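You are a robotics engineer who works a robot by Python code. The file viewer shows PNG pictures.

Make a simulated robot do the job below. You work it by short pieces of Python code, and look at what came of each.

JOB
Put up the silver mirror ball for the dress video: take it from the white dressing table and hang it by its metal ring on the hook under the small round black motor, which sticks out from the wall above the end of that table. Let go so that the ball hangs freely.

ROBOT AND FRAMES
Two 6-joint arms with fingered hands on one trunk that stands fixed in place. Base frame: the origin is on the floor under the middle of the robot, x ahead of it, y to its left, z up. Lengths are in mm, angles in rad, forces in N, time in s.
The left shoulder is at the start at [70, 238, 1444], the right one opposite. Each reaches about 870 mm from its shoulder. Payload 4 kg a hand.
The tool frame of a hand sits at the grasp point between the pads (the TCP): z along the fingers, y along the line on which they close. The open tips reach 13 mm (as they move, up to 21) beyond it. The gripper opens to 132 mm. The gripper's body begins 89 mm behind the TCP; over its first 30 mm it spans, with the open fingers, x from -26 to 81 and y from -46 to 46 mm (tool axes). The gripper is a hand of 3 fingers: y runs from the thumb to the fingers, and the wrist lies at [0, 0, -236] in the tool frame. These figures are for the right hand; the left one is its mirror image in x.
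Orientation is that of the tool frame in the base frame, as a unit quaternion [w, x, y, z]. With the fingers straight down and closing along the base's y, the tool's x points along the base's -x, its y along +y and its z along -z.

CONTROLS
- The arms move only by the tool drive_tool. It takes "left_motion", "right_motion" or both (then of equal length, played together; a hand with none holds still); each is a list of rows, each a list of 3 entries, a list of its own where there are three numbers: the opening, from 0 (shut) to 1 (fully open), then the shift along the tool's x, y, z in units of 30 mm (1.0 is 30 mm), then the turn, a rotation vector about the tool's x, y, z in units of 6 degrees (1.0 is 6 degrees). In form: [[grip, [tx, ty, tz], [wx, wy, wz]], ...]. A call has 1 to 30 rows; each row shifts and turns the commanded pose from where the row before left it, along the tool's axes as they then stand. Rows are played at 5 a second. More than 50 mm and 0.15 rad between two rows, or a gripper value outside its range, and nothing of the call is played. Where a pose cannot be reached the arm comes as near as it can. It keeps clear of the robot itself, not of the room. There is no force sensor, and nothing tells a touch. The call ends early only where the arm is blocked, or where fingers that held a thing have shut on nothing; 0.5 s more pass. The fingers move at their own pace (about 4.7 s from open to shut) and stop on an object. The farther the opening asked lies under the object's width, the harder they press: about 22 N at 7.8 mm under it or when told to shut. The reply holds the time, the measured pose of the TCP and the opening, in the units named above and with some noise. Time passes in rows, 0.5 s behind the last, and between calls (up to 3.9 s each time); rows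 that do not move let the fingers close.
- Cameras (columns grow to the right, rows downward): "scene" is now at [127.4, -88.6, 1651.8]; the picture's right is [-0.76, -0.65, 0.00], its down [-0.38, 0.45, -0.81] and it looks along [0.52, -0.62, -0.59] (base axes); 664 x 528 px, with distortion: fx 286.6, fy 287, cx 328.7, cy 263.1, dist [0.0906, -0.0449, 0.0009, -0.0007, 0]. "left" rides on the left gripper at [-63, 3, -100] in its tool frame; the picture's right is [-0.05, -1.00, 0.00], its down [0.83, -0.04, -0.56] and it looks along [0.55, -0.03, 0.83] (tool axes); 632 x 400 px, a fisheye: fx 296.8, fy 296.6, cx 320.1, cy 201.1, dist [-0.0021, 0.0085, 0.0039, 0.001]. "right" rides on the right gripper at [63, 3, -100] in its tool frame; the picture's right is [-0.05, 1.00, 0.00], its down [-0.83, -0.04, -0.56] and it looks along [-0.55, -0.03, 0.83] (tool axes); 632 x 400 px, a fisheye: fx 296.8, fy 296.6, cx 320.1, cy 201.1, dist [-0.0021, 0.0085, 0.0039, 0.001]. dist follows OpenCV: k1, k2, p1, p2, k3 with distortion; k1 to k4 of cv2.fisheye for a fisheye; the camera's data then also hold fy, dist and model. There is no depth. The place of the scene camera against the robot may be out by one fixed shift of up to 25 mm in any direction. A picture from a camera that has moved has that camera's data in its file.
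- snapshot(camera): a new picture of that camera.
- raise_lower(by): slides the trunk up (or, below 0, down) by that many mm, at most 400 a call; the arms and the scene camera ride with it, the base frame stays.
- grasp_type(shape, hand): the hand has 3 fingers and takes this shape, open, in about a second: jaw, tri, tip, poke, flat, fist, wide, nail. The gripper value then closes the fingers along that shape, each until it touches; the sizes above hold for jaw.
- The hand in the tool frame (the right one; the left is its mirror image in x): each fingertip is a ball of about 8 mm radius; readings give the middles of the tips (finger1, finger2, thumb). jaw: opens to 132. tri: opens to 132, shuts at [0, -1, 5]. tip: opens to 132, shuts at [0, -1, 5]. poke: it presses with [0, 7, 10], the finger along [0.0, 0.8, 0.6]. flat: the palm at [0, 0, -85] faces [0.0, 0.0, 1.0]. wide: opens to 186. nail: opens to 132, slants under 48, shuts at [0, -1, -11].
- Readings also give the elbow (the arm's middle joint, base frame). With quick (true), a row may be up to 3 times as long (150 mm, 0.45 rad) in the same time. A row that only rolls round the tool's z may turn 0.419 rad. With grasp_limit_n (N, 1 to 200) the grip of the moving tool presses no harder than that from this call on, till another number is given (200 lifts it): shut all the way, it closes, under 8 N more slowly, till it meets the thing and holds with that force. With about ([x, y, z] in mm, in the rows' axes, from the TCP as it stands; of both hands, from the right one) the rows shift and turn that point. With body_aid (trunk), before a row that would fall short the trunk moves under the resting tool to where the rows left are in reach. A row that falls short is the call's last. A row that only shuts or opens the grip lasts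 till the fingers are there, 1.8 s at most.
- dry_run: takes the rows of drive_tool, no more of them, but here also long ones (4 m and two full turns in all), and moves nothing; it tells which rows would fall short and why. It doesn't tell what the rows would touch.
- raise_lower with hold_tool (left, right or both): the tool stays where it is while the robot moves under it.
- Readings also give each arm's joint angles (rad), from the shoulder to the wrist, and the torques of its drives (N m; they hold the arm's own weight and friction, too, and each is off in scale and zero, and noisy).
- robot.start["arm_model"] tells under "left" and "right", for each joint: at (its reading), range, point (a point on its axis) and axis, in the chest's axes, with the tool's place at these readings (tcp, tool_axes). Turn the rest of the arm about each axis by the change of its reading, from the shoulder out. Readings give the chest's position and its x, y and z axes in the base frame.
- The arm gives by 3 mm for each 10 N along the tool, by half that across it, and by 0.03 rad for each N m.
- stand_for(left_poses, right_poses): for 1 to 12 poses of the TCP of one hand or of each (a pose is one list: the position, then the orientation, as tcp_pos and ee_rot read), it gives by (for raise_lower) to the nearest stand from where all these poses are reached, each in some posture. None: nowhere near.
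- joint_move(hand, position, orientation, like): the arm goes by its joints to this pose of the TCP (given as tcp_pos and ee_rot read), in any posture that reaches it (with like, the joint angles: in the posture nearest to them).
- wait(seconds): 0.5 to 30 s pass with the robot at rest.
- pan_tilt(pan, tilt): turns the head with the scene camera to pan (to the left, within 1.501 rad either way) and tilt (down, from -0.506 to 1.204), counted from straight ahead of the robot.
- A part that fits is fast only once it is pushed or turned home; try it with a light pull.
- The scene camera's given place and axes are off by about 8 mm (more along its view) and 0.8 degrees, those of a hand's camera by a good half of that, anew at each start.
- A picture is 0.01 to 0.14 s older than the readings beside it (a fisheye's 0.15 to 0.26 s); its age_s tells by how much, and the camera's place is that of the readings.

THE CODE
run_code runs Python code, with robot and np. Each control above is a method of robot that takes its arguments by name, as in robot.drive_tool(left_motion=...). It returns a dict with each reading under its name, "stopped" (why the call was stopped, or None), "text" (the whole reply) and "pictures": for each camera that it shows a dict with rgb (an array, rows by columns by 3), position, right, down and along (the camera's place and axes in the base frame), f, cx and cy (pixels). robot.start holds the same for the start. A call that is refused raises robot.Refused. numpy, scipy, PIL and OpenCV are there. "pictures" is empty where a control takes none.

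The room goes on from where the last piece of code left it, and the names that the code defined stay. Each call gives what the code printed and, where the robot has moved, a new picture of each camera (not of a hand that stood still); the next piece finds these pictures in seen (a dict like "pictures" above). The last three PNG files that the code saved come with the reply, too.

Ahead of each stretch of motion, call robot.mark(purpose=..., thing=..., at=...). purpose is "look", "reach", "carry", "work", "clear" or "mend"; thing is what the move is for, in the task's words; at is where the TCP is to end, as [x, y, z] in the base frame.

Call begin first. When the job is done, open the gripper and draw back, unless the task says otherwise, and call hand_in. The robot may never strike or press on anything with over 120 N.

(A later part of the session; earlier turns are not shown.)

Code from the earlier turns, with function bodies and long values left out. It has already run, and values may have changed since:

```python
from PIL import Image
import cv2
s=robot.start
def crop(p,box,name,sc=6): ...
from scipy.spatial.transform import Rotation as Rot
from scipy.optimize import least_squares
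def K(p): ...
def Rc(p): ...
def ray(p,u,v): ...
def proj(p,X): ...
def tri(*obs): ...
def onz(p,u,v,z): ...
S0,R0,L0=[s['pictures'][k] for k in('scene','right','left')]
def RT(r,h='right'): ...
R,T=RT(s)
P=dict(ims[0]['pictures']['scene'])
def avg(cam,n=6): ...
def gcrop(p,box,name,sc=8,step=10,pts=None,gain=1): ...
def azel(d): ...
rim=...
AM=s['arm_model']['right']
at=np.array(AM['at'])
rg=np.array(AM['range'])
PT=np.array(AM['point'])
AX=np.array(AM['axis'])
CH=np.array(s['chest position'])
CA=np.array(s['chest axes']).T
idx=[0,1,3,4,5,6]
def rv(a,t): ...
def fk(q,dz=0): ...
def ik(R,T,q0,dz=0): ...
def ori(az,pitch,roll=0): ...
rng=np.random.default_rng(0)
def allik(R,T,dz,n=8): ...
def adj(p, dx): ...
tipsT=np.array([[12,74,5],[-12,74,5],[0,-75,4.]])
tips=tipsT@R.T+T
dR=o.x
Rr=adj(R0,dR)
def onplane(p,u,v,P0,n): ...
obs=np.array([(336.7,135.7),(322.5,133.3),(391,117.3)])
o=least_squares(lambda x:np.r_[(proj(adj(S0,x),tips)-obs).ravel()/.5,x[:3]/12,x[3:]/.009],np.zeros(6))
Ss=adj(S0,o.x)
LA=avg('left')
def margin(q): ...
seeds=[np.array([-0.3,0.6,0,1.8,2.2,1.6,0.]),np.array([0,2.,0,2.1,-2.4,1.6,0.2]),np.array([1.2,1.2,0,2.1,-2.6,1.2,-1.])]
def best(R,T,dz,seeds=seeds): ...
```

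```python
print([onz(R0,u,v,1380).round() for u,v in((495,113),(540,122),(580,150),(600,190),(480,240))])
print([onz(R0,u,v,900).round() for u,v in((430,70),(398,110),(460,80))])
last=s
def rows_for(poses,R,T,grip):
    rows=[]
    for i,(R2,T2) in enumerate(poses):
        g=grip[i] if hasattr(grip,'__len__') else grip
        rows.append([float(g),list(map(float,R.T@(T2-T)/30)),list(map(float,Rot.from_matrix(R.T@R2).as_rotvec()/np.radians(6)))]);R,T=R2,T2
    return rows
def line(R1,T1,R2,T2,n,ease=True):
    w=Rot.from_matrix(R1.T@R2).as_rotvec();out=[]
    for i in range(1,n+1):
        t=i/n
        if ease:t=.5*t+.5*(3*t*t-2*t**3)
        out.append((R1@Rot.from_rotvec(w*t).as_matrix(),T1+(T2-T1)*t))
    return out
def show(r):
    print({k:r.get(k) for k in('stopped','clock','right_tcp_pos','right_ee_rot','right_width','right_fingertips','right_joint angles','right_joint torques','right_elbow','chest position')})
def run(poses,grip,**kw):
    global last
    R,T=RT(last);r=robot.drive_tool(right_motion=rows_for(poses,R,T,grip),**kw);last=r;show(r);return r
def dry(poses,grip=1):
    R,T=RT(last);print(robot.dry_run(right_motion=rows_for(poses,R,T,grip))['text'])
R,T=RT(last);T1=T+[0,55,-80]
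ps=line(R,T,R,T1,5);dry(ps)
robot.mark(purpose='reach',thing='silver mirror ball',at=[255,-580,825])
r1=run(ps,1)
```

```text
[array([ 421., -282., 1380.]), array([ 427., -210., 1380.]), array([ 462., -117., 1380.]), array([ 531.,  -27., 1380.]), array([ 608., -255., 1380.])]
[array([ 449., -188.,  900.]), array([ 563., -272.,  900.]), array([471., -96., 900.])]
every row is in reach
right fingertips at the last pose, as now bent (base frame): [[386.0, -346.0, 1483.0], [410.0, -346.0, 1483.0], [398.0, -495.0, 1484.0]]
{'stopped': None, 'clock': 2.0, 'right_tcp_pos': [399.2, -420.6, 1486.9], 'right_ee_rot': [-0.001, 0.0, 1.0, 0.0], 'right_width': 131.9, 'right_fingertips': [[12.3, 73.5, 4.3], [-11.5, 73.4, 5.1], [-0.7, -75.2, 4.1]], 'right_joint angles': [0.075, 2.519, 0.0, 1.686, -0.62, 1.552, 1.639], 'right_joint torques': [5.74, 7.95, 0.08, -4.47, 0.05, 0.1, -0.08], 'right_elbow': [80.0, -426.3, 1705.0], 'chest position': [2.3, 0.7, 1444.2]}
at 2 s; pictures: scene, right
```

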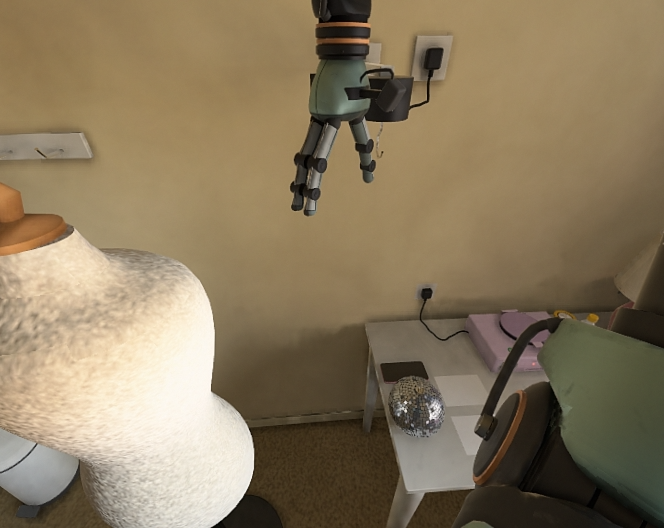

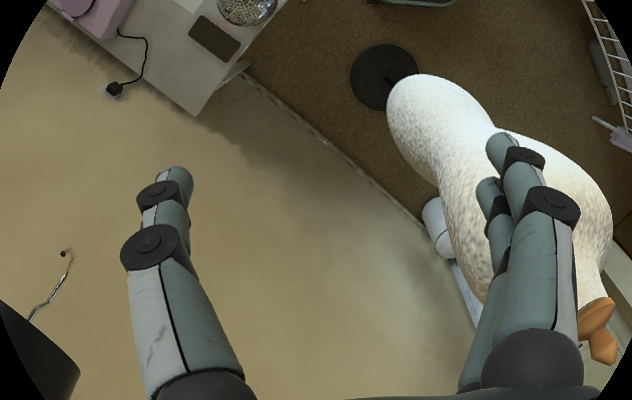

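```python
R1=avg('right');S1=avg('scene');S0a=P
gcrop(R1,(10,232,100,332),'a.png',10,gain=1.4)
gcrop(S1,(280,110,400,225),'b.png',8)
gcrop(R1,(0,280,110,400),'c.png',7,gain=1.6)
print(R1['position'])
```

```text
[ 335.6 -417.6 1587.3]
at 2 s; pictures: a.png, b.png, c.png
```

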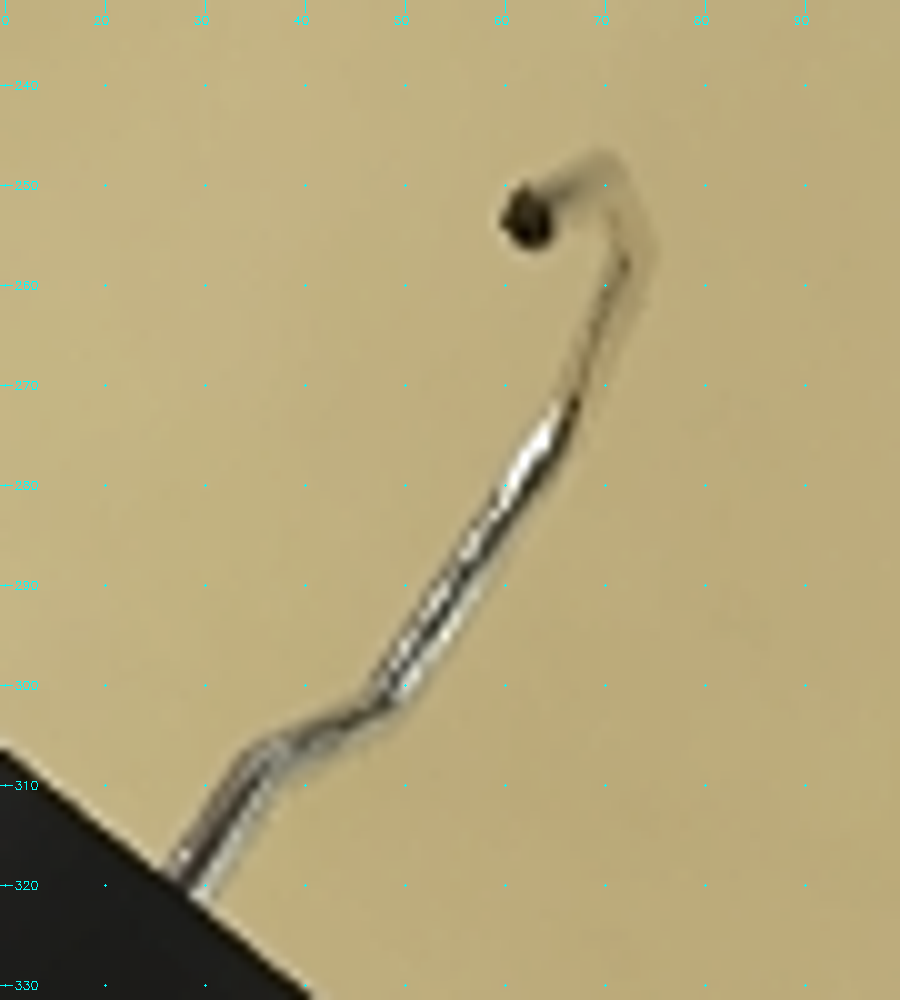

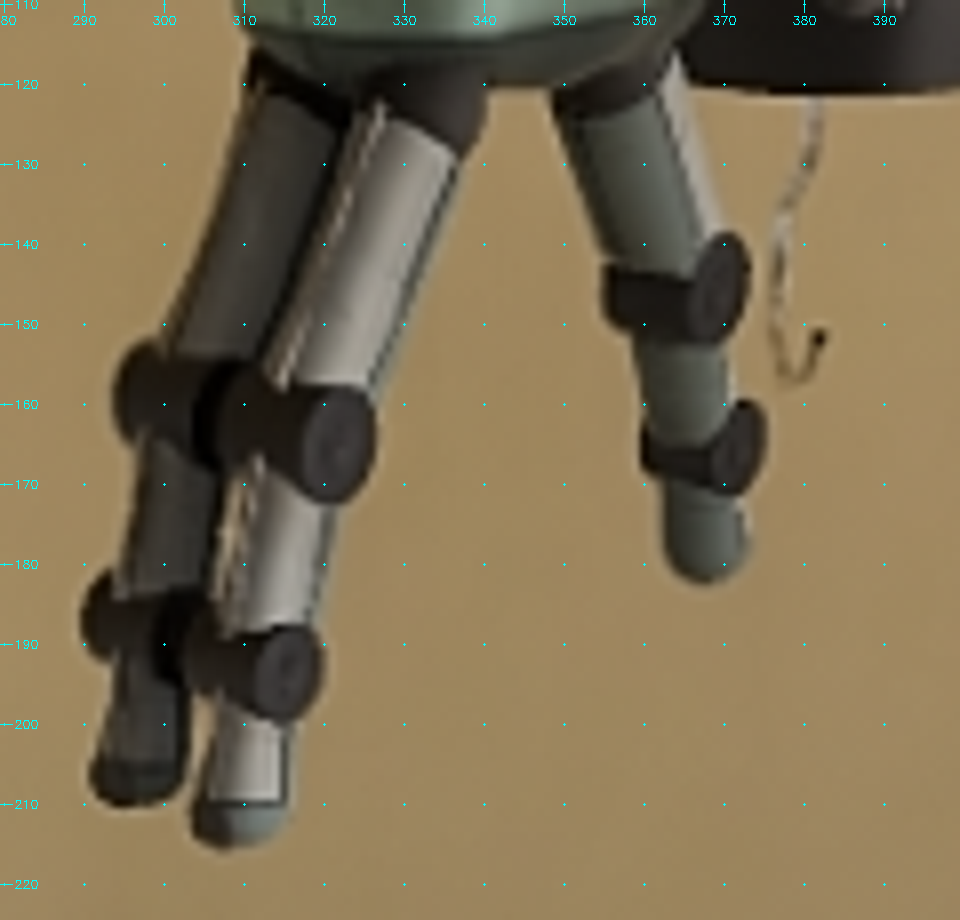

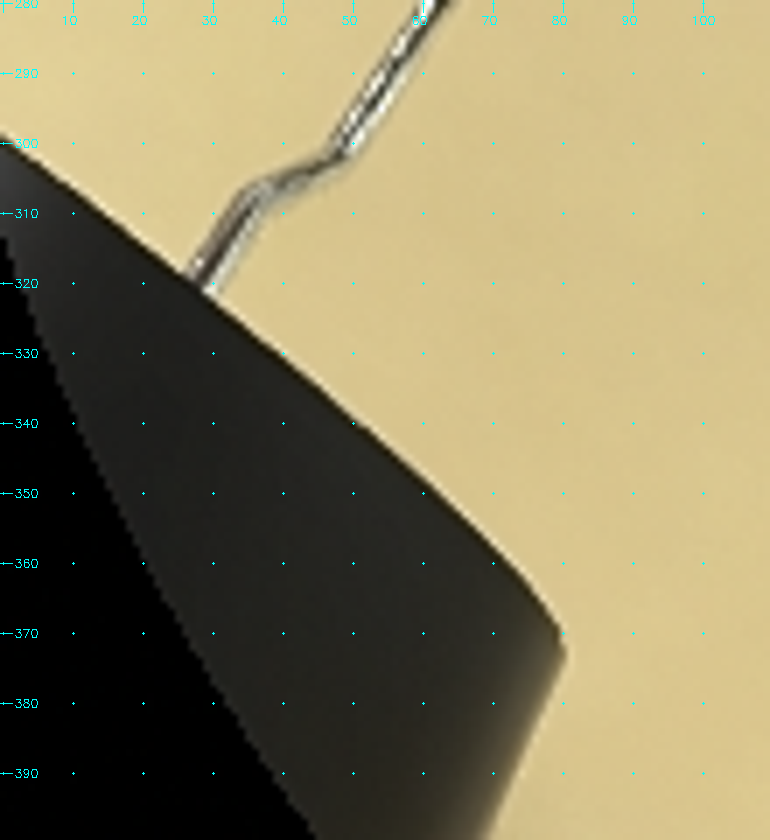

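```python
Ra,Ta=RT(s);Rb,Tb=RT(r1)
tipsA=tipsT@Ra.T+Ta;tipsB=tipsT@Rb.T+Tb
oR=np.array([(502,148),(491,192),(174,184)]);oSA=np.array([(336.6,135.7),(322.5,133.3),(391,117.3)]);oSB=np.array([(309.2,209.8),(296.4,204.8),(367.7,177.3)])
LM=[((365,323),(219.5,107),(194.5,116)),((426.5,293),(144,77),(114,89))]
def cyl_tan(p,u,v,c,r):
    d=ray(p,u,v)[:2];d/=np.linalg.norm(d);e=c-p['position'][:2];return (abs(d[0]*e[1]-d[1]*e[0])-r)/np.linalg.norm(e)*300
def circ_res(p,uv,c,r,z):
    a=np.linspace(0,2*np.pi,1500);Q=proj(p,np.c_[c[0]+r*np.cos(a),c[1]+r*np.sin(a),np.full_like(a,z)]);out=[]
    for w in uv:
        i=min(np.argmin(((Q-w)**2).sum(1)),len(a)-2);t=Q[i+1]-Q[i];t/=np.linalg.norm(t);e=w-Q[i];out.append(t[0]*e[1]-t[1]*e[0])
    return np.array(out)
def F(x):
    ds,dr=x[:6],x[6:12];c=x[12:14];r,zt,zb,az=x[14:18];h=x[18:23]
    S=adj(S0,ds);A=adj(R0,dr);Bc=adj(R1,dr);u=np.array([np.cos(az),np.sin(az),0]);C=np.r_[c,0]
    H=np.array([C+[0,0,h[0]],C+u*h[1]+[0,0,h[2]],C+u*h[3]+[0,0,h[4]]])
    res=[(proj(A,tipsA)-oR).ravel()/1.5,(proj(S,tipsA)-oSA).ravel()/.6,(proj(S,tipsB)-oSB).ravel()/.6,ds[:3]/12,ds[3:]/.009,dr[:3]/4,dr[3:]/.005,
      circ_res(A,rim,c,r,zt)/.8,circ_res(A,np.array([(95,194.5),(108,192),(120,192.8),(134,198)]),c,r,zb)/.8,
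      circ_res(Bc,np.array([(0,298.7),(40,330.5),(60,348),(74,362)]),c,r,zb)/.8,
      circ_res(S,np.array([(380,121.3),(366,120.2)]),c,r,zb)/.4,circ_res(S,np.array([(372,77.5)]),c,r,zt)/.5,
      np.array([cyl_tan(S,358.4,100,c,r),cyl_tan(S,410.8,95,c,r)])/.3,np.array([cyl_tan(Bc,73,390,c,r),cyl_tan(A,59.5,229,c,r)])/1,
      (proj(Bc,H)-[(36.3,307.5),(48.3,301),(62.5,253.2)]).ravel()/.6,((proj(S,H)-[(380.7,128.5),(377.4,136),(381.8,151.7)])/[[.3,1],[.3,1],[.3,.4]]).ravel()]
    for i,l in enumerate(LM):
        X=x[23+3*i:26+3*i];res.append(np.r_[proj(S,X)[0]-l[0],proj(A,X)[0]-l[1],proj(Bc,X)[0]-l[2]]/1.)
    return np.concatenate(res)
x0=np.r_[np.zeros(6),dR,450,-603,45,1608,1551,-.6,1530,14,1515,-14,1495,550,-810,750,393,-989,883]
o=least_squares(F,x0,x_scale='jac');sd=np.sqrt(np.diag(np.linalg.inv(o.jac.T@o.jac)))
print(o.x,sd,o.fun.round(1),np.degrees(o.x[17]),sep='\n')
X1=o.x;dS,dR=o.x[:6],o.x[6:12];C=np.r_[o.x[12:14],0];az=o.x[17];u=np.array([np.cos(az),np.sin(az),0]);nn=np.array([-u[1],u[0],0])
for uv in((28.3,320.5),(36.3,307.5),(48.3,301),(65,275.5),(73.3,257.5),(69.8,248.7),(62.5,253.2)):
    X=onplane(adj(R1,dR),*uv,C,nn);print(uv,X,(X-C)@u)
# mannequin hull
polys=[(adj(S0,dS),[(-400,200),(0,255),(75,228),(100,249),(150,252),(190,270),(213,310),(213,393),(240,415),(254,450),(248,490),(215,528),(150,640),(100,528),(80,460),(0,428),(-400,420)]),
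(adj(R0,dR),[(430,70),(460,78),(495,113),(540,122),(580,150),(602,195),(592,255),(560,310),(510,290),(476,240),(450,172),(410,140),(398,105),(408,80)]),
(adj(R1,dR),[(425,73),(460,84),(497,127),(545,140),(590,175),(612,220),(602,290),(570,350),(520,335),(480,300),(450,240),(437,180),(400,148),(387,110),(398,84)])]
G=np.stack(np.meshgrid(np.arange(380,850,10),np.arange(-400,200,10),np.arange(700,1550,50)),-1).reshape(-1,3).astype(float)
ok=np.ones(len(G),bool)
for p,pl in polys:
    m=np.zeros((2000,2000),np.uint8);cv2.fillPoly(m,[np.array(pl,np.int32)+600],1);Q=np.clip(proj(p,G).round().astype(int)+600,0,1999);ok&=m[Q[:,1],Q[:,0]]>0
MH=G[ok]
for z in np.unique(MH[:,2]):
    g=MH[MH[:,2]==z];print(z,g[:,0].min(),g[:,1].min(),g[np.argmin(g[:,0]+g[:,1])])
```

```text
[  -3.18    -6.913   17.875    0.001   -0.007   -0.008   -6.794    5.55    -0.913    0.      -0.004   -0.005  452.546 -609.167   44.561 1610.782
 1550.755   -0.775 1529.577   18.535 1514.371  -27.472 1497.779  569.397 -834.841  733.891  407.547 -999.692  886.907]
[ 1.772  1.764  2.289  0.004  0.004  0.003  0.768  0.517  0.621  0.003  0.003  0.003  0.793  0.965  0.293  0.663  0.682  0.042  0.83   3.745  1.588
  3.793  1.831  6.271  9.48  18.068  3.79  11.761 14.306]
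[-0.4 -0.6 -0.6  0.2  0.7  0.2  0.3  0.2 -0.1 -0.8  0.4 -1.   0.2  0.4  0.2  0.1 -1.1  0.  -0.3 -0.6  1.5  0.1 -0.8 -0.9 -1.7  1.4 -0.2  0.  -0.8
 -1.   0.1 -1.  -0.1  0.2  0.4  0.2 -0.5 -0.1  0.7  0.8 -0.9 -0.1 -0.3  0.3 -0.6  0.4  0.1 -0.1 -0.2 -0.3  0.4 -0.6 -0.1  0.3  0.8  0.2  0.2  0.5
  0.3  0.2  0.2  0.1 -0.4  1.1  0.4  0.1  0.3 -0.   0.1 -0.2 -0.7 -0.3  0.9  0.2 -0.1 -0.2 -0.3  0.7  0.3 -0.9]
-44.390629491293495
(28.3, 320.5) [ 453.042 -609.652 1539.837] 0.6928123497397609
(36.3, 307.5) [ 452.097 -608.727 1529.617] -0.6293494474705047
(48.3, 301) [ 465.37  -621.721 1514.548] 17.945950403157507
(65, 275.5) [ 463.555 -619.944 1490.373] 15.406057524181122
(73.3, 257.5) [ 454.28  -610.864 1479.878] 2.4256380865223623
(69.8, 248.7) [ 437.766 -594.698 1488.092] -20.684230592293048
(62.5, 253.2) [ 432.726 -589.764 1497.896] -27.73686176739044
700.0 490.0 -230.0 [ 520. -200.  700.]
750.0 480.0 -240.0 [ 520. -220.  750.]
800.0 470.0 -250.0 [ 510. -230.  800.]
850.0 460.0 -250.0 [ 500. -230.  850.]
900.0 460.0 -240.0 [ 460. -210.  900.]
950.0 450.0 -230.0 [ 450. -210.  950.]
1000.0 450.0 -230.0 [ 450. -210. 1000.]
1050.0 440.0 -230.0 [ 440. -200. 1050.]
1100.0 440.0 -240.0 [ 440. -200. 1100.]
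1150.0 460.0 -240.0 [ 460. -190. 1150.]
1200.0 470.0 -240.0 [ 490. -200. 1200.]
1250.0 470.0 -250.0 [ 470. -200. 1250.]
1300.0 460.0 -250.0 [ 470. -210. 1300.]
1350.0 440.0 -240.0 [ 450. -210. 1350.]
1400.0 440.0 -220.0 [ 440. -200. 1400.]
1450.0 460.0 -190.0 [ 460. -190. 1450.]
at 2 s; pictures: none, as the robot has not moved
```

```python
from scipy.interpolate import CubicSpline
HK=np.array([onplane(adj(R1,dR),*uv,C,nn) for uv in((28.3,320.5),(36.3,307.5),(48.3,301),(65,275.5),(73.3,257.5),(69.8,248.7),(62.5,253.2))]);HU=u.copy();HC=C.copy()
def spline(keys,n,ts=None,ease=.5):
    keys=np.array(keys,float);ts=np.linspace(0,1,len(keys)) if ts is None else ts
    cs=CubicSpline(ts,keys,bc_type='natural');out=[]
    for i in range(1,n+1):
        t=i/n;t=(1-ease)*t+ease*(3*t*t-2*t**3);k=cs(t);out.append((ori(*k[3:]),k[:3]))
    return out
def check(ps,q=None,dz=None,every=2):
    q=np.array(last['right_joint angles']) if q is None else q
    dz=last['chest position'][2]-CH[2] if dz is None else dz
    for i,(R,T) in enumerate(ps):
        q2,e=ik(R,T,q,dz);pts=fk(q2,dz)[2]
        body=np.vstack([np.linspace(pts[3],pts[5],6),np.linspace(pts[5],T,5),T+R[:,1]*80,T-R[:,1]*80])
        dm=np.min(np.linalg.norm(body[:,None]-MH[None],axis=2))
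        if i%every==0 or i==len(ps)-1 or e>2e-3:print(i,T.round(),q2.round(2),'e%.3f m%.2f dq%.2f'%(e,margin(q2),np.abs(q2-q).max()),'elb',pts[3].round(),'wr',pts[5].round(),'man',round(dm))
        q=q2
    return q
R,T=RT(last)
ps=spline([[*T,180,90],[360,-400,1300,205,80],[320,-415,1150,235,62],[285,-450,1020,258,42]],20)
check(ps);dry(ps)
```

```text
0 [ 396. -418. 1470.] [ 0.07  2.49  0.    1.73 -0.65  1.52  1.63] e0.000 m0.07 dq0.05 elb [  82. -431. 1701.] wr [ 399. -418. 1706.] man 161
2 [ 387. -412. 1425.] [ 0.07  2.41  0.    1.86 -0.73  1.47  1.63] e0.000 m0.15 dq0.06 elb [  84. -450. 1685.] wr [ 398. -410. 1661.] man 149
4 [ 376. -405. 1370.] [ 0.03  2.32  0.    1.98 -0.85  1.41  1.62] e0.000 m0.25 dq0.06 elb [  94. -472. 1664.] wr [ 397. -399. 1605.] man 152
6 [ 362. -400. 1309.] [-0.07  2.25  0.    2.09 -0.98  1.35  1.58] e0.000 m0.31 dq0.07 elb [ 115. -486. 1645.] wr [ 397. -385. 1542.] man 172
8 [ 347. -401. 1249.] [-0.25  2.28  0.    2.16 -1.1   1.24  1.51] e0.000 m0.28 dq0.10 elb [ 150. -480. 1641.] wr [ 398. -367. 1478.] man 183
10 [ 332. -407. 1193.] [-0.47  2.41  0.    2.2  -1.21  1.09  1.46] e0.000 m0.16 dq0.11 elb [ 204. -452. 1643.] wr [ 393. -344. 1413.] man 150
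12 [ 318. -417. 1143.] [-0.7   2.56  0.    2.22 -1.36  0.95  1.51] e0.000 m0.00 dq0.12 elb [ 267. -412. 1630.] wr [ 382. -321. 1349.] man 130
13 [ 312. -422. 1120.] [-0.79  2.57  0.    2.23 -1.5   0.94  1.57] e0.033 m0.00 dq0.13 elb [ 282. -412. 1613.] wr [ 369. -319. 1323.] man 138
14 [ 306. -428. 1098.] [-0.87  2.57  0.    2.24 -1.63  0.94  1.63] e0.065 m0.00 dq0.13 elb [ 295. -412. 1595.] wr [ 356. -318. 1298.] man 152
15 [ 300. -433. 1078.] [-0.95  2.57  0.    2.24 -1.75  0.94  1.69] e0.096 m0.00 dq0.12 elb [ 307. -412. 1576.] wr [ 343. -318. 1276.] man 168
16 [ 296. -438. 1060.] [-1.03  2.57  0.    2.24 -1.86  0.96  1.75] e0.125 m0.00 dq0.11 elb [ 316. -412. 1558.] wr [ 331. -319. 1255.] man 180
17 [ 291. -443. 1044.] [-1.1   2.57  0.    2.23 -1.96  0.98  1.8 ] e0.151 m0.00 dq0.10 elb [ 323. -412. 1541.] wr [ 319. -320. 1238.] man 190
18 [ 288. -447. 1031.] [-1.15  2.57  0.    2.22 -2.03  1.    1.84] e0.174 m0.00 dq0.08 elb [ 328. -412. 1527.] wr [ 310. -321. 1224.] man 199
19 [ 285. -450. 1020.] [-1.15  2.57  0.    2.22 -2.04  1.    1.82] e0.205 m0.00 dq0.02 elb [ 328. -412. 1527.] wr [ 310. -321. 1224.] man 198
right hand would fall short: row 14, 15, 16, 17, 18, 19, 20 (row 14: joint 2 at its end (1 is at the shoulder); short by 20.0 mm and 0.087 rad; another posture of the arm reaches the last pose; with body_aid the robot looks for a place from which the rows are in reach)
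right fingertips at the last pose, as now bent (base frame): [[211.0, -445.0, 1026.0], [214.0, -429.0, 1008.0], [358.0, -468.0, 1018.0]]
at 2 s; pictures: scene
```

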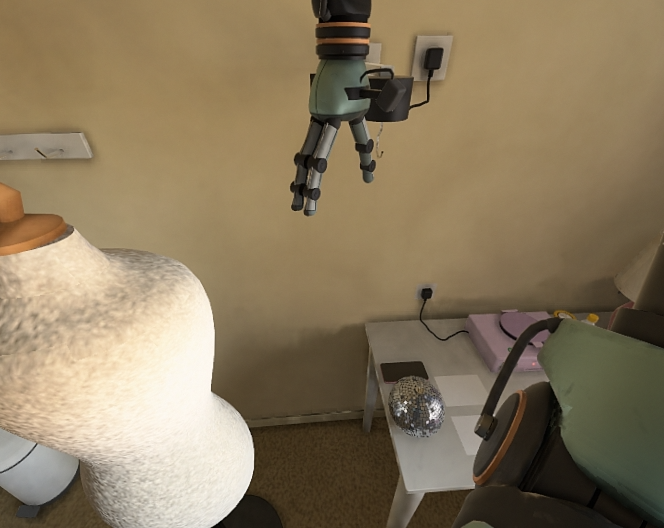

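```python
def jsim(q0,q1,dz=0,n=11):
    for t in np.linspace(0,1,n):
        q=q0+(q1-q0)*t;R,T,pts=fk(q,dz)
        body=np.vstack([np.linspace(pts[3],pts[5],8),np.linspace(pts[5],T,6),T+R[:,1]*80,T-R[:,1]*80,T+R@[80,0,-110]])
        dm=np.min(np.linalg.norm(body[:,None]-MH[None],axis=2))
        mot=np.array([HC+[0,0,z] for z in range(1480,1640,20)]);dmo=np.min(np.linalg.norm(body[:,None]-mot[None],axis=2))
        print(round(t,2),T.round(),azel(R[:,2]).round(),'elb',pts[3].round(),'wr',pts[5].round(),'man',round(dm),'motor',round(dmo),'wall',round(985-(body@HU).max()))
q0=np.array(last['right_joint angles'])
for Tm,o_ in(([285,-450,1020],(258,42)),([275,-470,1000],(270,35))):
    qm,e=ik(ori(*o_),np.array(Tm),seeds[0]);print(qm,e);jsim(q0,qm)
```

```text
[-0.293  0.22   0.     2.099  2.492  1.959  0.045] 3.729155100505442e-11
0.0 [ 397. -420. 1489.] [ 92. -90.] elb [  81. -424. 1706.] wr [ 397. -420. 1725.] man 167 motor 123 wall 352
0.1 [ 376. -344. 1454.] [105. -58.] elb [  92. -479. 1657.] wr [ 409. -464. 1656.] man 138 motor 156 wall 369
0.2 [ 355. -289. 1474.] [107. -27.] elb [ 100. -520. 1595.] wr [ 415. -491. 1580.] man 138 motor 124 wall 345
0.3 [ 340. -280. 1522.] [109.   5.] elb [ 103. -547. 1525.] wr [ 416. -503. 1503.] man 112 motor 112 wall 336
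0.4 [ 336. -322. 1565.] [113.  36.] elb [ 101. -558. 1452.] wr [ 411. -499. 1428.] man 141 motor 129 wall 342
0.5 [ 340. -404. 1573.] [129.  65.] elb [  93. -551. 1378.] wr [ 402. -481. 1358.] man 199 motor 175 wall 361
0.6 [ 345. -498. 1526.] [-133.   75.] elb [  80. -528. 1308.] wr [ 388. -452. 1298.] man 249 motor 155 wall 374
0.7 [ 345. -571. 1424.] [-100.   48.] elb [  64. -490. 1246.] wr [ 372. -414. 1249.] man 230 motor 95 wall 328
0.8 [ 333. -595. 1284.] [-95.  18.] elb [  45. -439. 1195.] wr [ 354. -370. 1213.] man 209 motor 163 wall 289
0.9 [ 312. -553. 1138.] [-96. -13.] elb [  26. -377. 1158.] wr [ 337. -324. 1189.] man 184 motor 326 wall 312
1.0 [ 285. -450. 1020.] [-102.  -42.] elb [   9. -307. 1137.] wr [ 322. -278. 1178.] man 162 motor 410 wall 399
[-0.454  0.205  0.     2.083  2.364  1.681  0.017] 8.848797029680117e-15
0.0 [ 397. -420. 1489.] [ 92. -90.] elb [  81. -424. 1706.] wr [ 397. -420. 1725.] man 167 motor 123 wall 352
0.1 [ 383. -346. 1448.] [104. -59.] elb [  96. -479. 1656.] wr [ 412. -464. 1650.] man 131 motor 153 wall 366
0.2 [ 369. -291. 1457.] [104. -28.] elb [ 105. -521. 1593.] wr [ 420. -493. 1569.] man 129 motor 121 wall 341
0.3 [ 362. -276. 1497.] [104.   3.] elb [ 107. -547. 1522.] wr [ 419. -505. 1485.] man 90 motor 110 wall 333
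0.4 [ 366. -309. 1535.] [103.  34.] elb [ 101. -558. 1448.] wr [ 410. -501. 1404.] man 104 motor 139 wall 342
0.5 [ 376. -383. 1543.] [100.  64.] elb [  87. -551. 1374.] wr [ 394. -483. 1330.] man 150 motor 190 wall 366
0.6 [ 384. -473. 1500.] [-57.  85.] elb [  67. -527. 1305.] wr [ 372. -454. 1265.] man 224 motor 133 wall 365
0.7 [ 380. -549. 1405.] [-76.  54.] elb [  41. -488. 1245.] wr [ 348. -415. 1213.] man 250 motor 121 wall 321
0.8 [ 358. -583. 1270.] [-80.  24.] elb [  13. -436. 1198.] wr [ 322. -371. 1174.] man 220 motor 191 wall 287
0.9 [ 320. -557. 1125.] [-84.  -6.] elb [ -16. -373. 1166.] wr [ 297. -323. 1148.] man 195 motor 345 wall 315
1.0 [ 275. -470. 1000.] [-90. -35.] elb [ -40. -303. 1150.] wr [ 275. -276. 1136.] man 185 motor 434 wall 403
at 2 s; pictures: none, as the robot has not moved
```

```python
sd2=np.array([-0.3,0.4,0,1.5,-1.3,-1.2,0.8])
for Tm,o_ in(([290,-490,1030],(-85,60,180)),([280,-480,990],(-90,50,180)),([290,-470,980],(-100,45,180))):
    qm,e=ik(ori(*o_),np.array(Tm),sd2);print(qm,e,allik(ori(*o_),np.array(Tm),0));jsim(q0,qm)
```

```text
[-0.625  1.23   0.     2.259  0.491 -1.594  0.643] 1.3276889223312478e-10 [array([-0.95 ,  1.913,  0.   ,  2.259, -2.429,  1.197, -1.93 ]), array([-0.625,  1.23 ,  0.   ,  2.259,  0.491, -1.594,  0.643]), array([-0.624,  1.228,  0.   ,  2.259, -2.651,  1.595, -2.5  ])]
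0.0 [ 397. -420. 1489.] [ 92. -90.] elb [  81. -424. 1706.] wr [ 397. -420. 1725.] man 167 motor 123 wall 352
0.1 [ 459. -378. 1438.] [ 54. -72.] elb [  99. -456. 1679.] wr [ 415. -439. 1662.] man 108 motor 166 wall 332
0.2 [ 512. -342. 1408.] [ 51. -54.] elb [ 113. -484. 1646.] wr [ 425. -451. 1599.] man 66 motor 160 wall 320
0.3 [ 558. -326. 1389.] [ 45. -38.] elb [ 123. -509. 1610.] wr [ 427. -457. 1536.] man 62 motor 154 wall 303
0.4 [ 593. -335. 1369.] [ 35. -27.] elb [ 127. -528. 1570.] wr [ 421. -457. 1475.] man 73 motor 155 wall 279
0.5 [ 612. -368. 1335.] [ 22. -21.] elb [ 125. -543. 1529.] wr [ 408. -452. 1419.] man 88 motor 174 wall 253
0.6 [ 607. -414. 1281.] [  7. -22.] elb [ 117. -553. 1487.] wr [ 389. -442. 1368.] man 122 motor 206 wall 241
0.7 [ 571. -459. 1211.] [ -9. -29.] elb [ 104. -557. 1446.] wr [ 366. -428. 1324.] man 158 motor 247 wall 255
0.8 [ 502. -491. 1135.] [-26. -40.] elb [  84. -557. 1407.] wr [ 339. -411. 1287.] man 197 motor 291 wall 262
0.9 [ 404. -501. 1070.] [-49. -52.] elb [  60. -551. 1372.] wr [ 310. -392. 1257.] man 200 motor 334 wall 305
1.0 [ 290. -490. 1030.] [-85. -60.] elb [  32. -539. 1340.] wr [ 280. -372. 1235.] man 232 motor 376 wall 383
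[-0.471  0.548  0.     2.145 -0.199 -1.779  0.202] 7.904526907892128e-14 [array([-0.471,  0.548,  0.   ,  2.145, -0.199, -1.779,  0.202])]
0.0 [ 397. -420. 1489.] [ 92. -90.] elb [  81. -424. 1706.] wr [ 397. -420. 1725.] man 167 motor 123 wall 352
0.1 [ 467. -395. 1434.] [ 48. -70.] elb [  96. -472. 1664.] wr [ 412. -456. 1656.] man 120 motor 154 wall 311
0.2 [ 528. -372. 1402.] [ 45. -50.] elb [ 106. -510. 1612.] wr [ 420. -480. 1583.] man 87 motor 134 wall 282
0.3 [ 577. -365. 1384.] [ 39. -32.] elb [ 110. -538. 1554.] wr [ 420. -491. 1508.] man 90 motor 123 wall 252
0.4 [ 612. -383. 1367.] [ 28. -17.] elb [ 107. -554. 1491.] wr [ 413. -490. 1436.] man 96 motor 133 wall 218
0.5 [ 626. -423. 1337.] [14. -8.] elb [  97. -558. 1427.] wr [ 399. -479. 1369.] man 124 motor 179 wall 189
0.6 [ 614. -474. 1285.] [-4. -6.] elb [  81. -549. 1365.] wr [ 380. -459. 1310.] man 165 motor 230 wall 178
0.7 [ 570. -519. 1211.] [-22. -12.] elb [  58. -528. 1308.] wr [ 356. -432. 1260.] man 205 motor 279 wall 201
0.8 [ 495. -541. 1126.] [-41. -23.] elb [  32. -497. 1258.] wr [ 331. -400. 1220.] man 223 motor 339 wall 238
0.9 [ 395. -529. 1046.] [-61. -38.] elb [   2. -455. 1217.] wr [ 305. -364. 1190.] man 212 motor 404 wall 293
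1.0 [ 280. -480.  990.] [-90. -50.] elb [ -27. -404. 1187.] wr [ 280. -328. 1171.] man 217 motor 452 wall 392
[-0.318  0.321  0.     2.001 -0.472 -1.852  0.154] 1.0961541901321886e-08 [array([-0.318,  0.321,  0.   ,  2.001, -0.472, -1.852,  0.154])]
0.0 [ 397. -420. 1489.] [ 92. -90.] elb [  81. -424. 1706.] wr [ 397. -420. 1725.] man 167 motor 123 wall 352
0.1 [ 473. -404. 1439.] [ 43. -68.] elb [  93. -476. 1659.] wr [ 409. -464. 1659.] man 128 motor 144 wall 301
0.2 [ 539. -390. 1413.] [ 40. -47.] elb [ 101. -517. 1601.] wr [ 417. -494. 1587.] man 107 motor 121 wall 260
0.3 [ 592. -393. 1401.] [ 34. -28.] elb [ 104. -545. 1535.] wr [ 418. -510. 1511.] man 118 motor 106 wall 220
0.4 [ 627. -420. 1388.] [ 23. -12.] elb [ 102. -557. 1464.] wr [ 414. -511. 1435.] man 134 motor 115 wall 179
0.5 [ 639. -468. 1359.] [ 7. -1.] elb [  94. -554. 1393.] wr [ 405. -499. 1364.] man 171 motor 165 wall 147
0.6 [ 622. -522. 1304.] [-12.   1.] elb [  81. -536. 1325.] wr [ 391. -474. 1299.] man 209 motor 215 wall 139
0.7 [ 575. -564. 1225.] [-32.  -5.] elb [  64. -503. 1264.] wr [ 374. -441. 1244.] man 231 motor 268 wall 170
0.8 [ 498. -575. 1131.] [-51. -17.] elb [  44. -458. 1212.] wr [ 356. -399. 1200.] man 235 motor 328 wall 206
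0.9 [ 398. -544. 1042.] [-72. -32.] elb [  24. -402. 1172.] wr [ 337. -353. 1167.] man 197 motor 415 wall 270
1.0 [ 290. -470.  980.] [-100.  -45.] elb [   4. -338. 1146.] wr [ 319. -305. 1147.] man 167 motor 470 wall 383
at 2 s; pictures: none, as the robot has not moved
```

```python
from scipy.optimize import minimize
Bc0=tri((adj(S0,dS),416.5,406.5),(adj(R1,dR),247,0))[0];print('ball',Bc0,onz(adj(S0,dS),416.5,406.5,820))
Rn,Tn=RT(last)
def cost(x,verbose=False):
    qa=np.zeros(7);qa[idx]=x[:6];Ra_,Ta_,pa=fk(qa)
    c=np.linalg.norm(Ta_-Tn)+120*Rot.from_matrix(Rn.T@Ra_).magnitude();Rp,Tp=Ra_,Ta_
    for t in np.linspace(0,1,9):
        R,T,pts=fk(qa+(qB-qa)*t);c+=np.linalg.norm(T-Tp)+120*Rot.from_matrix(Rp.T@R).magnitude();Rp,Tp=R,T
        c+=2*max(0,200-np.linalg.norm(MH[::3]-T,axis=1).min())+2*max(0,1010-T[2])
    return c+2000*max(0,.12-margin(qa))+2000*max(0,1.85-qa[1])+2000*max(0,.3-qa[5])
for Tm,o_ in(([280,-470,1010],(-80,50,180)),([260,-470,1010],(-70,55,180))):
    qB,e=ik(ori(*o_),np.array(Tm),sd2)
    o=minimize(cost,np.array([-.6,2.,2.2,-1.4,1.,1.5]),method='Powell',options=dict(maxfev=1200));qa=np.zeros(7);qa[idx]=o.x
    print(o.fun,qa,qB,e,fk(qa)[0]);jsim(qa,qB)
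```

```text
ball [ 244.546 -611.604  800.053] [ 238.139 -602.748  820.   ]
1417.4626221843225 [ 0.263  1.85   0.     0.926 -0.648  1.764  1.189] [-0.571  0.629  0.     2.266 -0.171 -1.722  0.15 ] 9.495540676828032e-12 [[-0.85  -0.141  0.507]
 [ 0.192  0.813  0.549]
 [-0.49   0.564 -0.665]]
0.0 [ 407. -621. 1498.] [ 47. -42.] elb [  76. -545. 1538.] wr [ 287. -751. 1655.] man 380 motor 47 wall 206
0.1 [ 494. -604. 1445.] [ 40. -33.] elb [  91. -554. 1499.] wr [ 342. -732. 1573.] man 332 motor 25 wall 151
0.2 [ 561. -583. 1395.] [ 33. -24.] elb [  99. -558. 1459.] wr [ 380. -701. 1491.] man 292 motor 53 wall 116
0.3 [ 606. -565. 1347.] [ 25. -16.] elb [ 101. -557. 1417.] wr [ 400. -661. 1412.] man 262 motor 88 wall 97
0.4 [ 629. -554. 1299.] [ 15. -10.] elb [  95. -551. 1376.] wr [ 404. -613. 1341.] man 241 motor 147 wall 94
0.5 [ 629. -550. 1247.] [ 3. -8.] elb [  84. -540. 1337.] wr [ 395. -561. 1281.] man 235 motor 212 wall 107
0.6 [ 604. -550. 1189.] [-11. -11.] elb [  66. -525. 1301.] wr [ 376. -507. 1235.] man 240 motor 272 wall 141
0.7 [ 553. -547. 1130.] [-25. -18.] elb [  44. -506. 1270.] wr [ 349. -454. 1204.] man 248 motor 328 wall 199
0.8 [ 479. -535. 1074.] [-39. -29.] elb [  17. -483. 1244.] wr [ 318. -404. 1187.] man 219 motor 377 wall 255
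0.9 [ 386. -509. 1031.] [-56. -40.] elb [ -13. -456. 1224.] wr [ 286. -359. 1183.] man 211 motor 421 wall 320
1.0 [ 280. -470. 1010.] [-80. -50.] elb [ -45. -426. 1210.] wr [ 254. -320. 1191.] man 230 motor 454 wall 410
940.2918299826343 [-0.888  1.926  0.     1.674 -0.374  0.3    1.071] [-0.834  1.082  0.     2.353  0.105 -1.517  0.468] 7.525442100519514e-12 [[-0.904  0.139  0.403]
 [ 0.278  0.909  0.311]
 [-0.323  0.394 -0.861]]
0.0 [ 470. -462. 1042.] [ 38. -59.] elb [ 176. -538. 1492.] wr [ 375. -535. 1245.] man 181 motor 220 wall 283
0.1 [ 475. -462. 1036.] [ 26. -54.] elb [ 155. -546. 1476.] wr [ 351. -523. 1228.] man 181 motor 248 wall 284
0.2 [ 475. -466. 1032.] [ 16. -50.] elb [ 135. -552. 1460.] wr [ 329. -507. 1213.] man 187 motor 275 wall 286
0.3 [ 469. -472. 1028.] [  6. -47.] elb [ 114. -556. 1443.] wr [ 309. -490. 1201.] man 195 motor 301 wall 293
0.4 [ 456. -481. 1025.] [ -4. -45.] elb [  94. -558. 1425.] wr [ 290. -470. 1192.] man 205 motor 326 wall 304
0.5 [ 437. -488. 1021.] [-13. -45.] elb [  74. -557. 1408.] wr [ 273. -449. 1187.] man 215 motor 350 wall 321
0.6 [ 411. -494. 1016.] [-23. -45.] elb [  53. -554. 1390.] wr [ 258. -428. 1184.] man 225 motor 373 wall 346
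0.7 [ 379. -495. 1012.] [-34. -47.] elb [  34. -549. 1373.] wr [ 245. -406. 1185.] man 235 motor 394 wall 358
0.8 [ 342. -492. 1009.] [-45. -50.] elb [  15. -542. 1355.] wr [ 233. -384. 1188.] man 246 motor 414 wall 377
0.9 [ 302. -484. 1008.] [-57. -52.] elb [  -4. -532. 1338.] wr [ 223. -363. 1195.] man 252 motor 431 wall 403
1.0 [ 260. -470. 1010.] [-70. -55.] elb [ -21. -520. 1321.] wr [ 214. -343. 1204.] man 260 motor 446 wall 436
at 2 s; pictures: none, as the robot has not moved
```

```python
RB,TB=ori(-73,51,180),np.array([260,-478,1000.]);qB,e=ik(RB,TB,sd2);print(qB,e)
qa=np.array([-0.88,2.02,0,1.8,-0.7,0.35,1.25]);jsim(qa,qB)
RA,TA,_=fk(qa);print(RA)
w=Rot.from_matrix(Rn.T@RA).as_rotvec();ps=[]
n=18
for i in range(1,n+1):
    t=i/n;t=.5*t+.5*(3*t*t-2*t**3);Rr_=Rn@Rot.from_rotvec(w*t**1.6).as_matrix()
    W0=Tn-236*Rn[:,2];W1=TA-236*RA[:,2];W=W0+(W1-W0)*[t**2,t**2,t];ps.append((Rr_,W+236*Rr_[:,2]))
check(ps);dry(ps)
```

```text
[-0.757  0.833  0.     2.298 -0.08  -1.565  0.295] 4.411503663109853e-14
0.0 [ 438. -410. 1040.] [ 54. -66.] elb [ 197. -526. 1510.] wr [ 382. -488. 1256.] man 129 motor 216 wall 327
0.1 [ 457. -405. 1041.] [ 39. -57.] elb [ 169. -540. 1489.] wr [ 356. -485. 1239.] man 122 motor 243 wall 321
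0.2 [ 471. -409. 1046.] [ 26. -49.] elb [ 141. -551. 1466.] wr [ 331. -479. 1223.] man 128 motor 273 wall 312
0.3 [ 479. -423. 1052.] [ 15. -42.] elb [ 112. -556. 1442.] wr [ 309. -468. 1209.] man 144 motor 303 wall 304
0.4 [ 476. -443. 1055.] [  3. -37.] elb [  84. -558. 1417.] wr [ 288. -454. 1198.] man 166 motor 333 wall 300
0.5 [ 462. -466. 1053.] [ -8. -35.] elb [  57. -554. 1391.] wr [ 270. -437. 1188.] man 190 motor 363 wall 305
0.6 [ 437. -486. 1047.] [-20. -35.] elb [  31. -547. 1365.] wr [ 255. -418. 1182.] man 216 motor 391 wall 321
0.7 [ 402. -500. 1037.] [-32. -37.] elb [   6. -535. 1340.] wr [ 242. -398. 1178.] man 237 motor 415 wall 346
0.8 [ 359. -504. 1024.] [-45. -40.] elb [ -17. -519. 1314.] wr [ 231. -377. 1177.] man 250 motor 437 wall 359
0.9 [ 311. -497. 1011.] [-58. -45.] elb [ -37. -498. 1290.] wr [ 223. -356. 1179.] man 258 motor 455 wall 386
1.0 [ 260. -478. 1000.] [-73. -51.] elb [ -56. -475. 1267.] wr [ 216. -336. 1184.] man 267 motor 467 wall 427
[[-0.969 -0.082  0.235]
 [-0.001  0.945  0.326]
 [-0.248  0.316 -0.916]]
0 [ 399. -420. 1472.] [ 0.07  2.49  0.    1.72 -0.65  1.52  1.66] e0.000 m0.07 dq0.04 elb [  83. -431. 1701.] wr [ 400. -421. 1708.] man 161
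2 [ 401. -419. 1431.] [ 0.07  2.4   0.    1.82 -0.74  1.45  1.74] e0.000 m0.17 dq0.05 elb [  85. -454. 1682.] wr [ 399. -422. 1667.] man 145
4 [ 404. -417. 1378.] [ 0.05  2.26  0.    1.92 -0.88  1.37  1.83] e0.000 m0.31 dq0.08 elb [  90. -486. 1649.] wr [ 399. -424. 1614.] man 138
6 [ 409. -414. 1318.] [ 0.02  2.06  0.    2.   -1.07  1.33  1.93] e0.000 m0.51 dq0.11 elb [  97. -521. 1595.] wr [ 397. -429. 1554.] man 133
8 [ 414. -412. 1256.] [ 0.    1.79  0.    2.04 -1.31  1.35  2.  ] e0.000 m0.48 dq0.14 elb [ 100. -550. 1515.] wr [ 395. -437. 1490.] man 139
9 [ 417. -411. 1224.] [ 0.04  1.57  0.    2.04 -1.48  1.46  2.02] e0.003 m0.47 dq0.22 elb [ 100. -558. 1446.] wr [ 395. -442. 1458.] man 143
10 [ 420. -410. 1194.] [-0.06  1.57  0.    2.02 -1.5   1.35  1.99] e0.013 m0.49 dq0.11 elb [ 100. -558. 1443.] wr [ 396. -447. 1426.] man 147
11 [ 424. -409. 1165.] [-0.15  1.57  0.    2.   -1.51  1.24  1.96] e0.014 m0.51 dq0.11 elb [ 100. -558. 1440.] wr [ 395. -452. 1395.] man 149
12 [ 427. -409. 1138.] [-0.24  1.57  0.    1.98 -1.52  1.12  1.91] e0.008 m0.53 dq0.12 elb [  99. -558. 1437.] wr [ 392. -459. 1365.] man 143
14 [ 432. -409. 1090.] [-0.22  1.32  0.    1.91 -1.67  1.18  1.82] e0.000 m0.60 dq0.13 elb [  82. -548. 1360.] wr [ 386. -472. 1313.] man 133
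16 [ 436. -410. 1053.] [-0.21  1.17  0.    1.83 -1.74  1.18  1.71] e0.000 m0.68 dq0.06 elb [  74. -532. 1316.] wr [ 384. -483. 1271.] man 130
17 [ 438. -410. 1040.] [-0.21  1.12  0.    1.8  -1.75  1.17  1.66] e0.000 m0.71 dq0.05 elb [  71. -526. 1302.] wr [ 382. -488. 1256.] man 129
right hand would fall short: row 11, 12, 13, 14, 16 (row 11: the arm can't take that pose from this posture; short by 31.0 mm and 0.035 rad; another posture of the arm reaches the last pose; with body_aid the robot looks for a place from which the rows are in reach)
right fingertips at the last pose, as now bent (base frame): [[422.0, -338.0, 1057.0], [445.0, -338.0, 1063.0], [445.0, -479.0, 1014.0]]
at 2 s; pictures: scene
```

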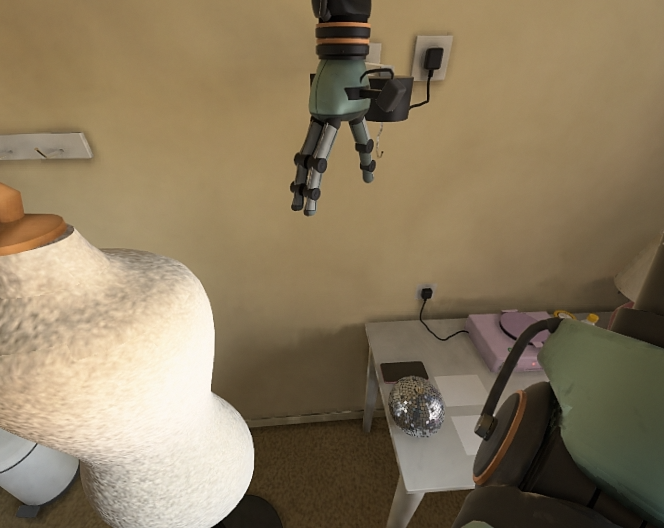

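```python
qa=np.array([-0.88,2.05,0,1.75,-0.4,0.38,1.15]);jsim(qa,qB)
ps=[];n=18;R_0,T_0,_=fk(q0)
for i in range(1,n+1):
    t=i/n;t=.5*t+.5*(3*t*t-2*t**3);q=q0+(qa-q0)*t;q[3]+=.33*4*t*(1-t);q[4]-=.35*4*t*(1-t);q[5]+=.12*4*t*(1-t);q[1]+=.03*4*t*(1-t)
    r_,t_,_=fk(q);ps.append((r_,t_+(Tn-T_0)*(1-t)))
check(ps);dry(ps)
print([azel(p[0][:,2]).round() for p in ps])
```

```text
0.0 [ 458. -408. 1055.] [ 55. -62.] elb [ 203. -522. 1516.] wr [ 395. -498. 1264.] man 131 motor 203 wall 325
0.1 [ 470. -414. 1049.] [ 38. -56.] elb [ 175. -538. 1494.] wr [ 366. -496. 1245.] man 136 motor 232 wall 315
0.2 [ 478. -426. 1046.] [ 25. -50.] elb [ 146. -549. 1471.] wr [ 340. -489. 1227.] man 148 motor 263 wall 305
0.3 [ 478. -441. 1044.] [ 13. -45.] elb [ 117. -556. 1447.] wr [ 315. -478. 1211.] man 164 motor 295 wall 300
0.4 [ 470. -460. 1041.] [  1. -42.] elb [  89. -558. 1421.] wr [ 293. -463. 1198.] man 184 motor 327 wall 300
0.5 [ 453. -478. 1037.] [-11. -40.] elb [  61. -555. 1395.] wr [ 274. -445. 1188.] man 205 motor 358 wall 309
0.6 [ 427. -493. 1030.] [-22. -39.] elb [  34. -548. 1368.] wr [ 257. -424. 1180.] man 223 motor 387 wall 329
0.7 [ 392. -502. 1022.] [-34. -41.] elb [   8. -536. 1342.] wr [ 244. -403. 1176.] man 239 motor 413 wall 348
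0.8 [ 352. -503. 1013.] [-46. -43.] elb [ -15. -519. 1316.] wr [ 232. -380. 1176.] man 253 motor 436 wall 363
0.9 [ 307. -496. 1005.] [-59. -47.] elb [ -37. -499. 1291.] wr [ 223. -358. 1178.] man 259 motor 454 wall 390
1.0 [ 260. -478. 1000.] [-73. -51.] elb [ -56. -475. 1267.] wr [ 216. -336. 1184.] man 267 motor 467 wall 427
0 [ 398. -421. 1464.] [ 0.04  2.51  0.    1.73 -0.66  1.52  1.62] e0.000 m0.06 dq0.04 elb [  91. -427. 1704.] wr [ 408. -416. 1700.] man 159
2 [ 393. -420. 1406.] [-0.05  2.48  0.    1.83 -0.74  1.46  1.58] e0.000 m0.09 dq0.05 elb [ 112. -435. 1695.] wr [ 423. -403. 1640.] man 154
4 [ 384. -412. 1340.] [-0.16  2.43  0.    1.93 -0.82  1.36  1.52] e0.000 m0.13 dq0.06 elb [ 138. -445. 1681.] wr [ 430. -391. 1571.] man 156
6 [ 372. -393. 1274.] [-0.28  2.38  0.    2.01 -0.86  1.23  1.46] e0.000 m0.18 dq0.07 elb [ 163. -458. 1660.] wr [ 428. -384. 1503.] man 173
8 [ 364. -367. 1215.] [-0.41  2.32  0.    2.04 -0.86  1.08  1.39] e0.000 m0.25 dq0.08 elb [ 184. -472. 1633.] wr [ 423. -386. 1443.] man 175
10 [ 368. -342. 1166.] [-0.54  2.25  0.    2.03 -0.8   0.91  1.32] e0.000 m0.31 dq0.09 elb [ 200. -486. 1603.] wr [ 417. -399. 1390.] man 158
12 [ 388. -333. 1126.] [-0.66  2.18  0.    1.97 -0.7   0.74  1.26] e0.000 m0.38 dq0.09 elb [ 207. -499. 1572.] wr [ 413. -422. 1343.] man 116
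14 [ 419. -350. 1092.] [-0.77  2.12  0.    1.88 -0.57  0.57  1.21] e0.000 m0.39 dq0.08 elb [ 208. -510. 1545.] wr [ 406. -453. 1304.] man 89
16 [ 448. -388. 1065.] [-0.85  2.07  0.    1.79 -0.45  0.43  1.16] e0.000 m0.30 dq0.06 elb [ 205. -519. 1523.] wr [ 399. -484. 1275.] man 115
17 [ 458. -408. 1055.] [-0.88  2.05  0.    1.75 -0.4   0.38  1.15] e0.000 m0.27 dq0.05 elb [ 203. -522. 1516.] wr [ 395. -498. 1264.] man 131
every row is in reach
right fingertips at the last pose, as now bent (base frame): [[453.0, -336.0, 1079.0], [476.0, -340.0, 1085.0], [455.0, -474.0, 1022.0]]
[array([-148.,  -87.]), array([-149.,  -84.]), array([-150.,  -82.]), array([-152.,  -79.]), array([-156.,  -78.]), array([-162.,  -77.]), array([-171.,  -76.]), array([177., -76.]), array([162., -75.]), array([146., -73.]), array([132., -71.]), array([118., -69.]), array([106., -67.]), array([ 94., -65.]), array([ 83., -64.]), array([ 73., -63.]), array([ 63., -63.]), array([ 55., -62.])]
at 2 s; pictures: scene
```

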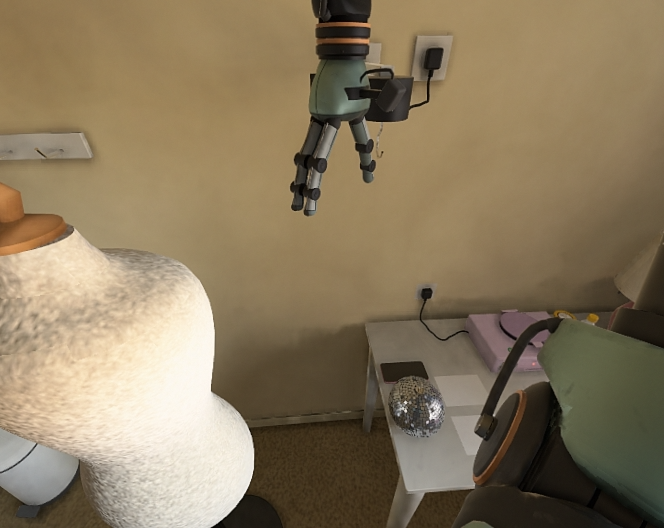

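```python
RA,TA=ps[-1];w=Rot.from_matrix(Rn.T@RA).as_rotvec();ps2=[]
for i,(r_,t_) in enumerate(ps):
    t=(i+1)/n;t=.5*t+.5*(3*t*t-2*t**3);Rr_=Rn@Rot.from_rotvec(w*t**2).as_matrix();ps2.append((Rr_,t_-236*r_[:,2]+236*Rr_[:,2]))
check(ps2,every=3)
txt=robot.dry_run(right_motion=rows_for(ps2,*RT(last),1))['text'];print(txt)
def quat(R):
    q=Rot.from_matrix(R).as_quat();return [float(q[3]),float(q[0]),float(q[1]),float(q[2])]
if txt.startswith('every row'):
    robot.mark(purpose='reach',thing='silver mirror ball',at=[245,-590,820])
    r2=run(ps2,1)
    if r2['stopped'] is None and np.abs(np.array(r2['right_joint angles'])-qa).max()<.2:
        r3=robot.joint_move(hand='right',position=list(map(float,TB)),orientation=quat(RB),like=list(map(float,qB)));last=r3;show(r3);print(r3['text'][:300])
```

```text
0 [ 407. -415. 1464.] [ 0.04  2.51  0.    1.73 -0.63  1.48  1.66] e0.000 m0.06 dq0.07 elb [  91. -427. 1704.] wr [ 408. -416. 1700.] man 150
3 [ 429. -394. 1369.] [-0.1   2.46  0.    1.88 -0.72  1.23  1.78] e0.000 m0.11 dq0.09 elb [ 125. -440. 1689.] wr [ 427. -397. 1605.] man 104
6 [ 436. -372. 1267.] [-0.28  2.38  0.    2.01 -0.86  0.95  1.92] e0.000 m0.18 dq0.09 elb [ 163. -458. 1660.] wr [ 428. -385. 1503.] man 93
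9 [ 440. -360. 1182.] [-0.47  2.29  0.    2.04 -1.02  0.7   2.  ] e0.000 m0.28 dq0.08 elb [ 193. -479. 1618.] wr [ 420. -391. 1415.] man 94
12 [ 449. -367. 1116.] [-0.66  2.18  0.    1.97 -1.02  0.5   1.9 ] e0.000 m0.38 dq0.06 elb [ 207. -499. 1572.] wr [ 412. -422. 1343.] man 96
15 [ 457. -391. 1072.] [-0.81  2.09  0.    1.83 -0.69  0.38  1.48] e0.000 m0.34 dq0.17 elb [ 207. -515. 1533.] wr [ 403. -469. 1288.] man 116
17 [ 458. -408. 1055.] [-0.88  2.05  0.    1.75 -0.4   0.38  1.15] e0.000 m0.27 dq0.15 elb [ 203. -522. 1516.] wr [ 395. -498. 1264.] man 131
every row is in reach
right fingertips at the last pose, as now bent (base frame): [[452.0, -336.0, 1079.0], [475.0, -340.0, 1085.0], [454.0, -474.0, 1022.0]]
{'stopped': None, 'clock': 6.3, 'right_tcp_pos': [458.2, -407.8, 1055.7], 'right_ee_rot': [0.126, 0.058, 0.969, 0.203], 'right_width': 131.9, 'right_fingertips': [[12.3, 73.5, 4.3], [-11.5, 73.4, 5.1], [-0.7, -75.2, 4.1]], 'right_joint angles': [-0.866, 2.035, 0.0, 1.761, -0.449, 0.38, 1.187], 'right_joint torques': [8.35, 8.29, 0.07, -1.04, 0.18, -0.04, -0.09], 'right_elbow': [200.1, -524.7, 1515.3], 'chest position': [2.6, 0.4, 1444.2]}
{'stopped': None, 'clock': 10.4, 'right_tcp_pos': [259.5, -477.9, 999.7], 'right_ee_rot': [0.269, 0.559, 0.759, -0.198], 'right_width': 132.0, 'right_fingertips': [[12.3, 73.5, 4.3], [-11.5, 73.4, 5.1], [-0.7, -75.2, 4.1]], 'right_joint angles': [-0.761, 0.843, 0.0, 2.3, -0.075, -1.564, 0.302], 'right_joint torques': [-0.57, 6.07, 0.07, 4.93, -0.49, -0.11, -0.19], 'right_elbow': [-52.0, -478.0, 1268.5], 'chest position': [1.6, -0.0, 1444.7]}
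clock: 10.4
left_tcp_pos: [323.7, 497.7, 1567.0]
left_ee_rot: [-0.002, -0.001, 1.0, 0.0]
left_width: 131.8
left_shape: jaw
left_fingertips: [[-11.6, 74.2, 5.0], [11.6, 74.1, 5.1], [-0.3, -75.1, 3.5]]
left_joint angles: [0.279, 2.388, 0.0, 1.482, -0.775, 1.915, -1.635]
left_joint torques: [4.82, 11.5
at 10 s; pictures: scene, right
```

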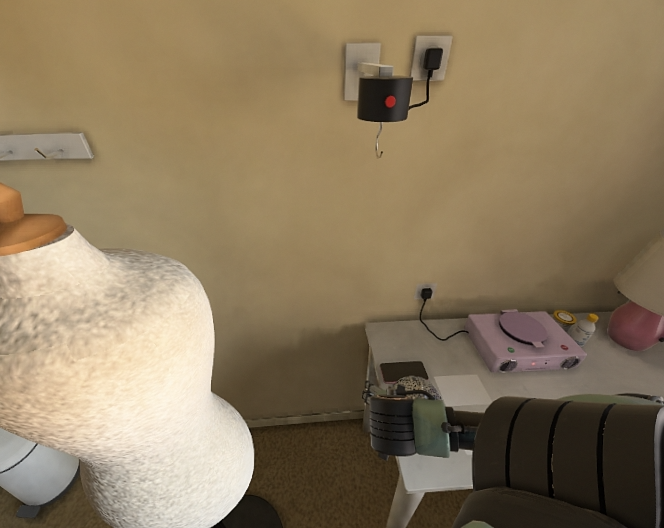

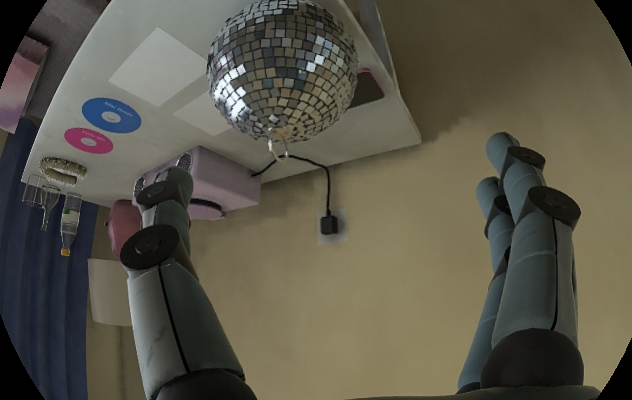

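```python
R3=avg('right',8);S3=avg('scene',8)
gcrop(R3,(255,118,305,172),'a.png',18,5,gain=1.3)
gcrop(R3,(195,0,375,170),'b.png',6,10,gain=1.3)
Image.fromarray(r2['pictures']['right']['rgb']).save('c.png')
print(R3['position'])
```

```text
Traceback (most recent call last):
  File "code18", line 5, in <module>
    Image.fromarray(r2['pictures']['right']['rgb']).save('c.png')
                    ~~~~~~~~~~~~~~^^^^^^^^^
KeyError: 'right'
at 10 s; pictures: a.png, b.png
```

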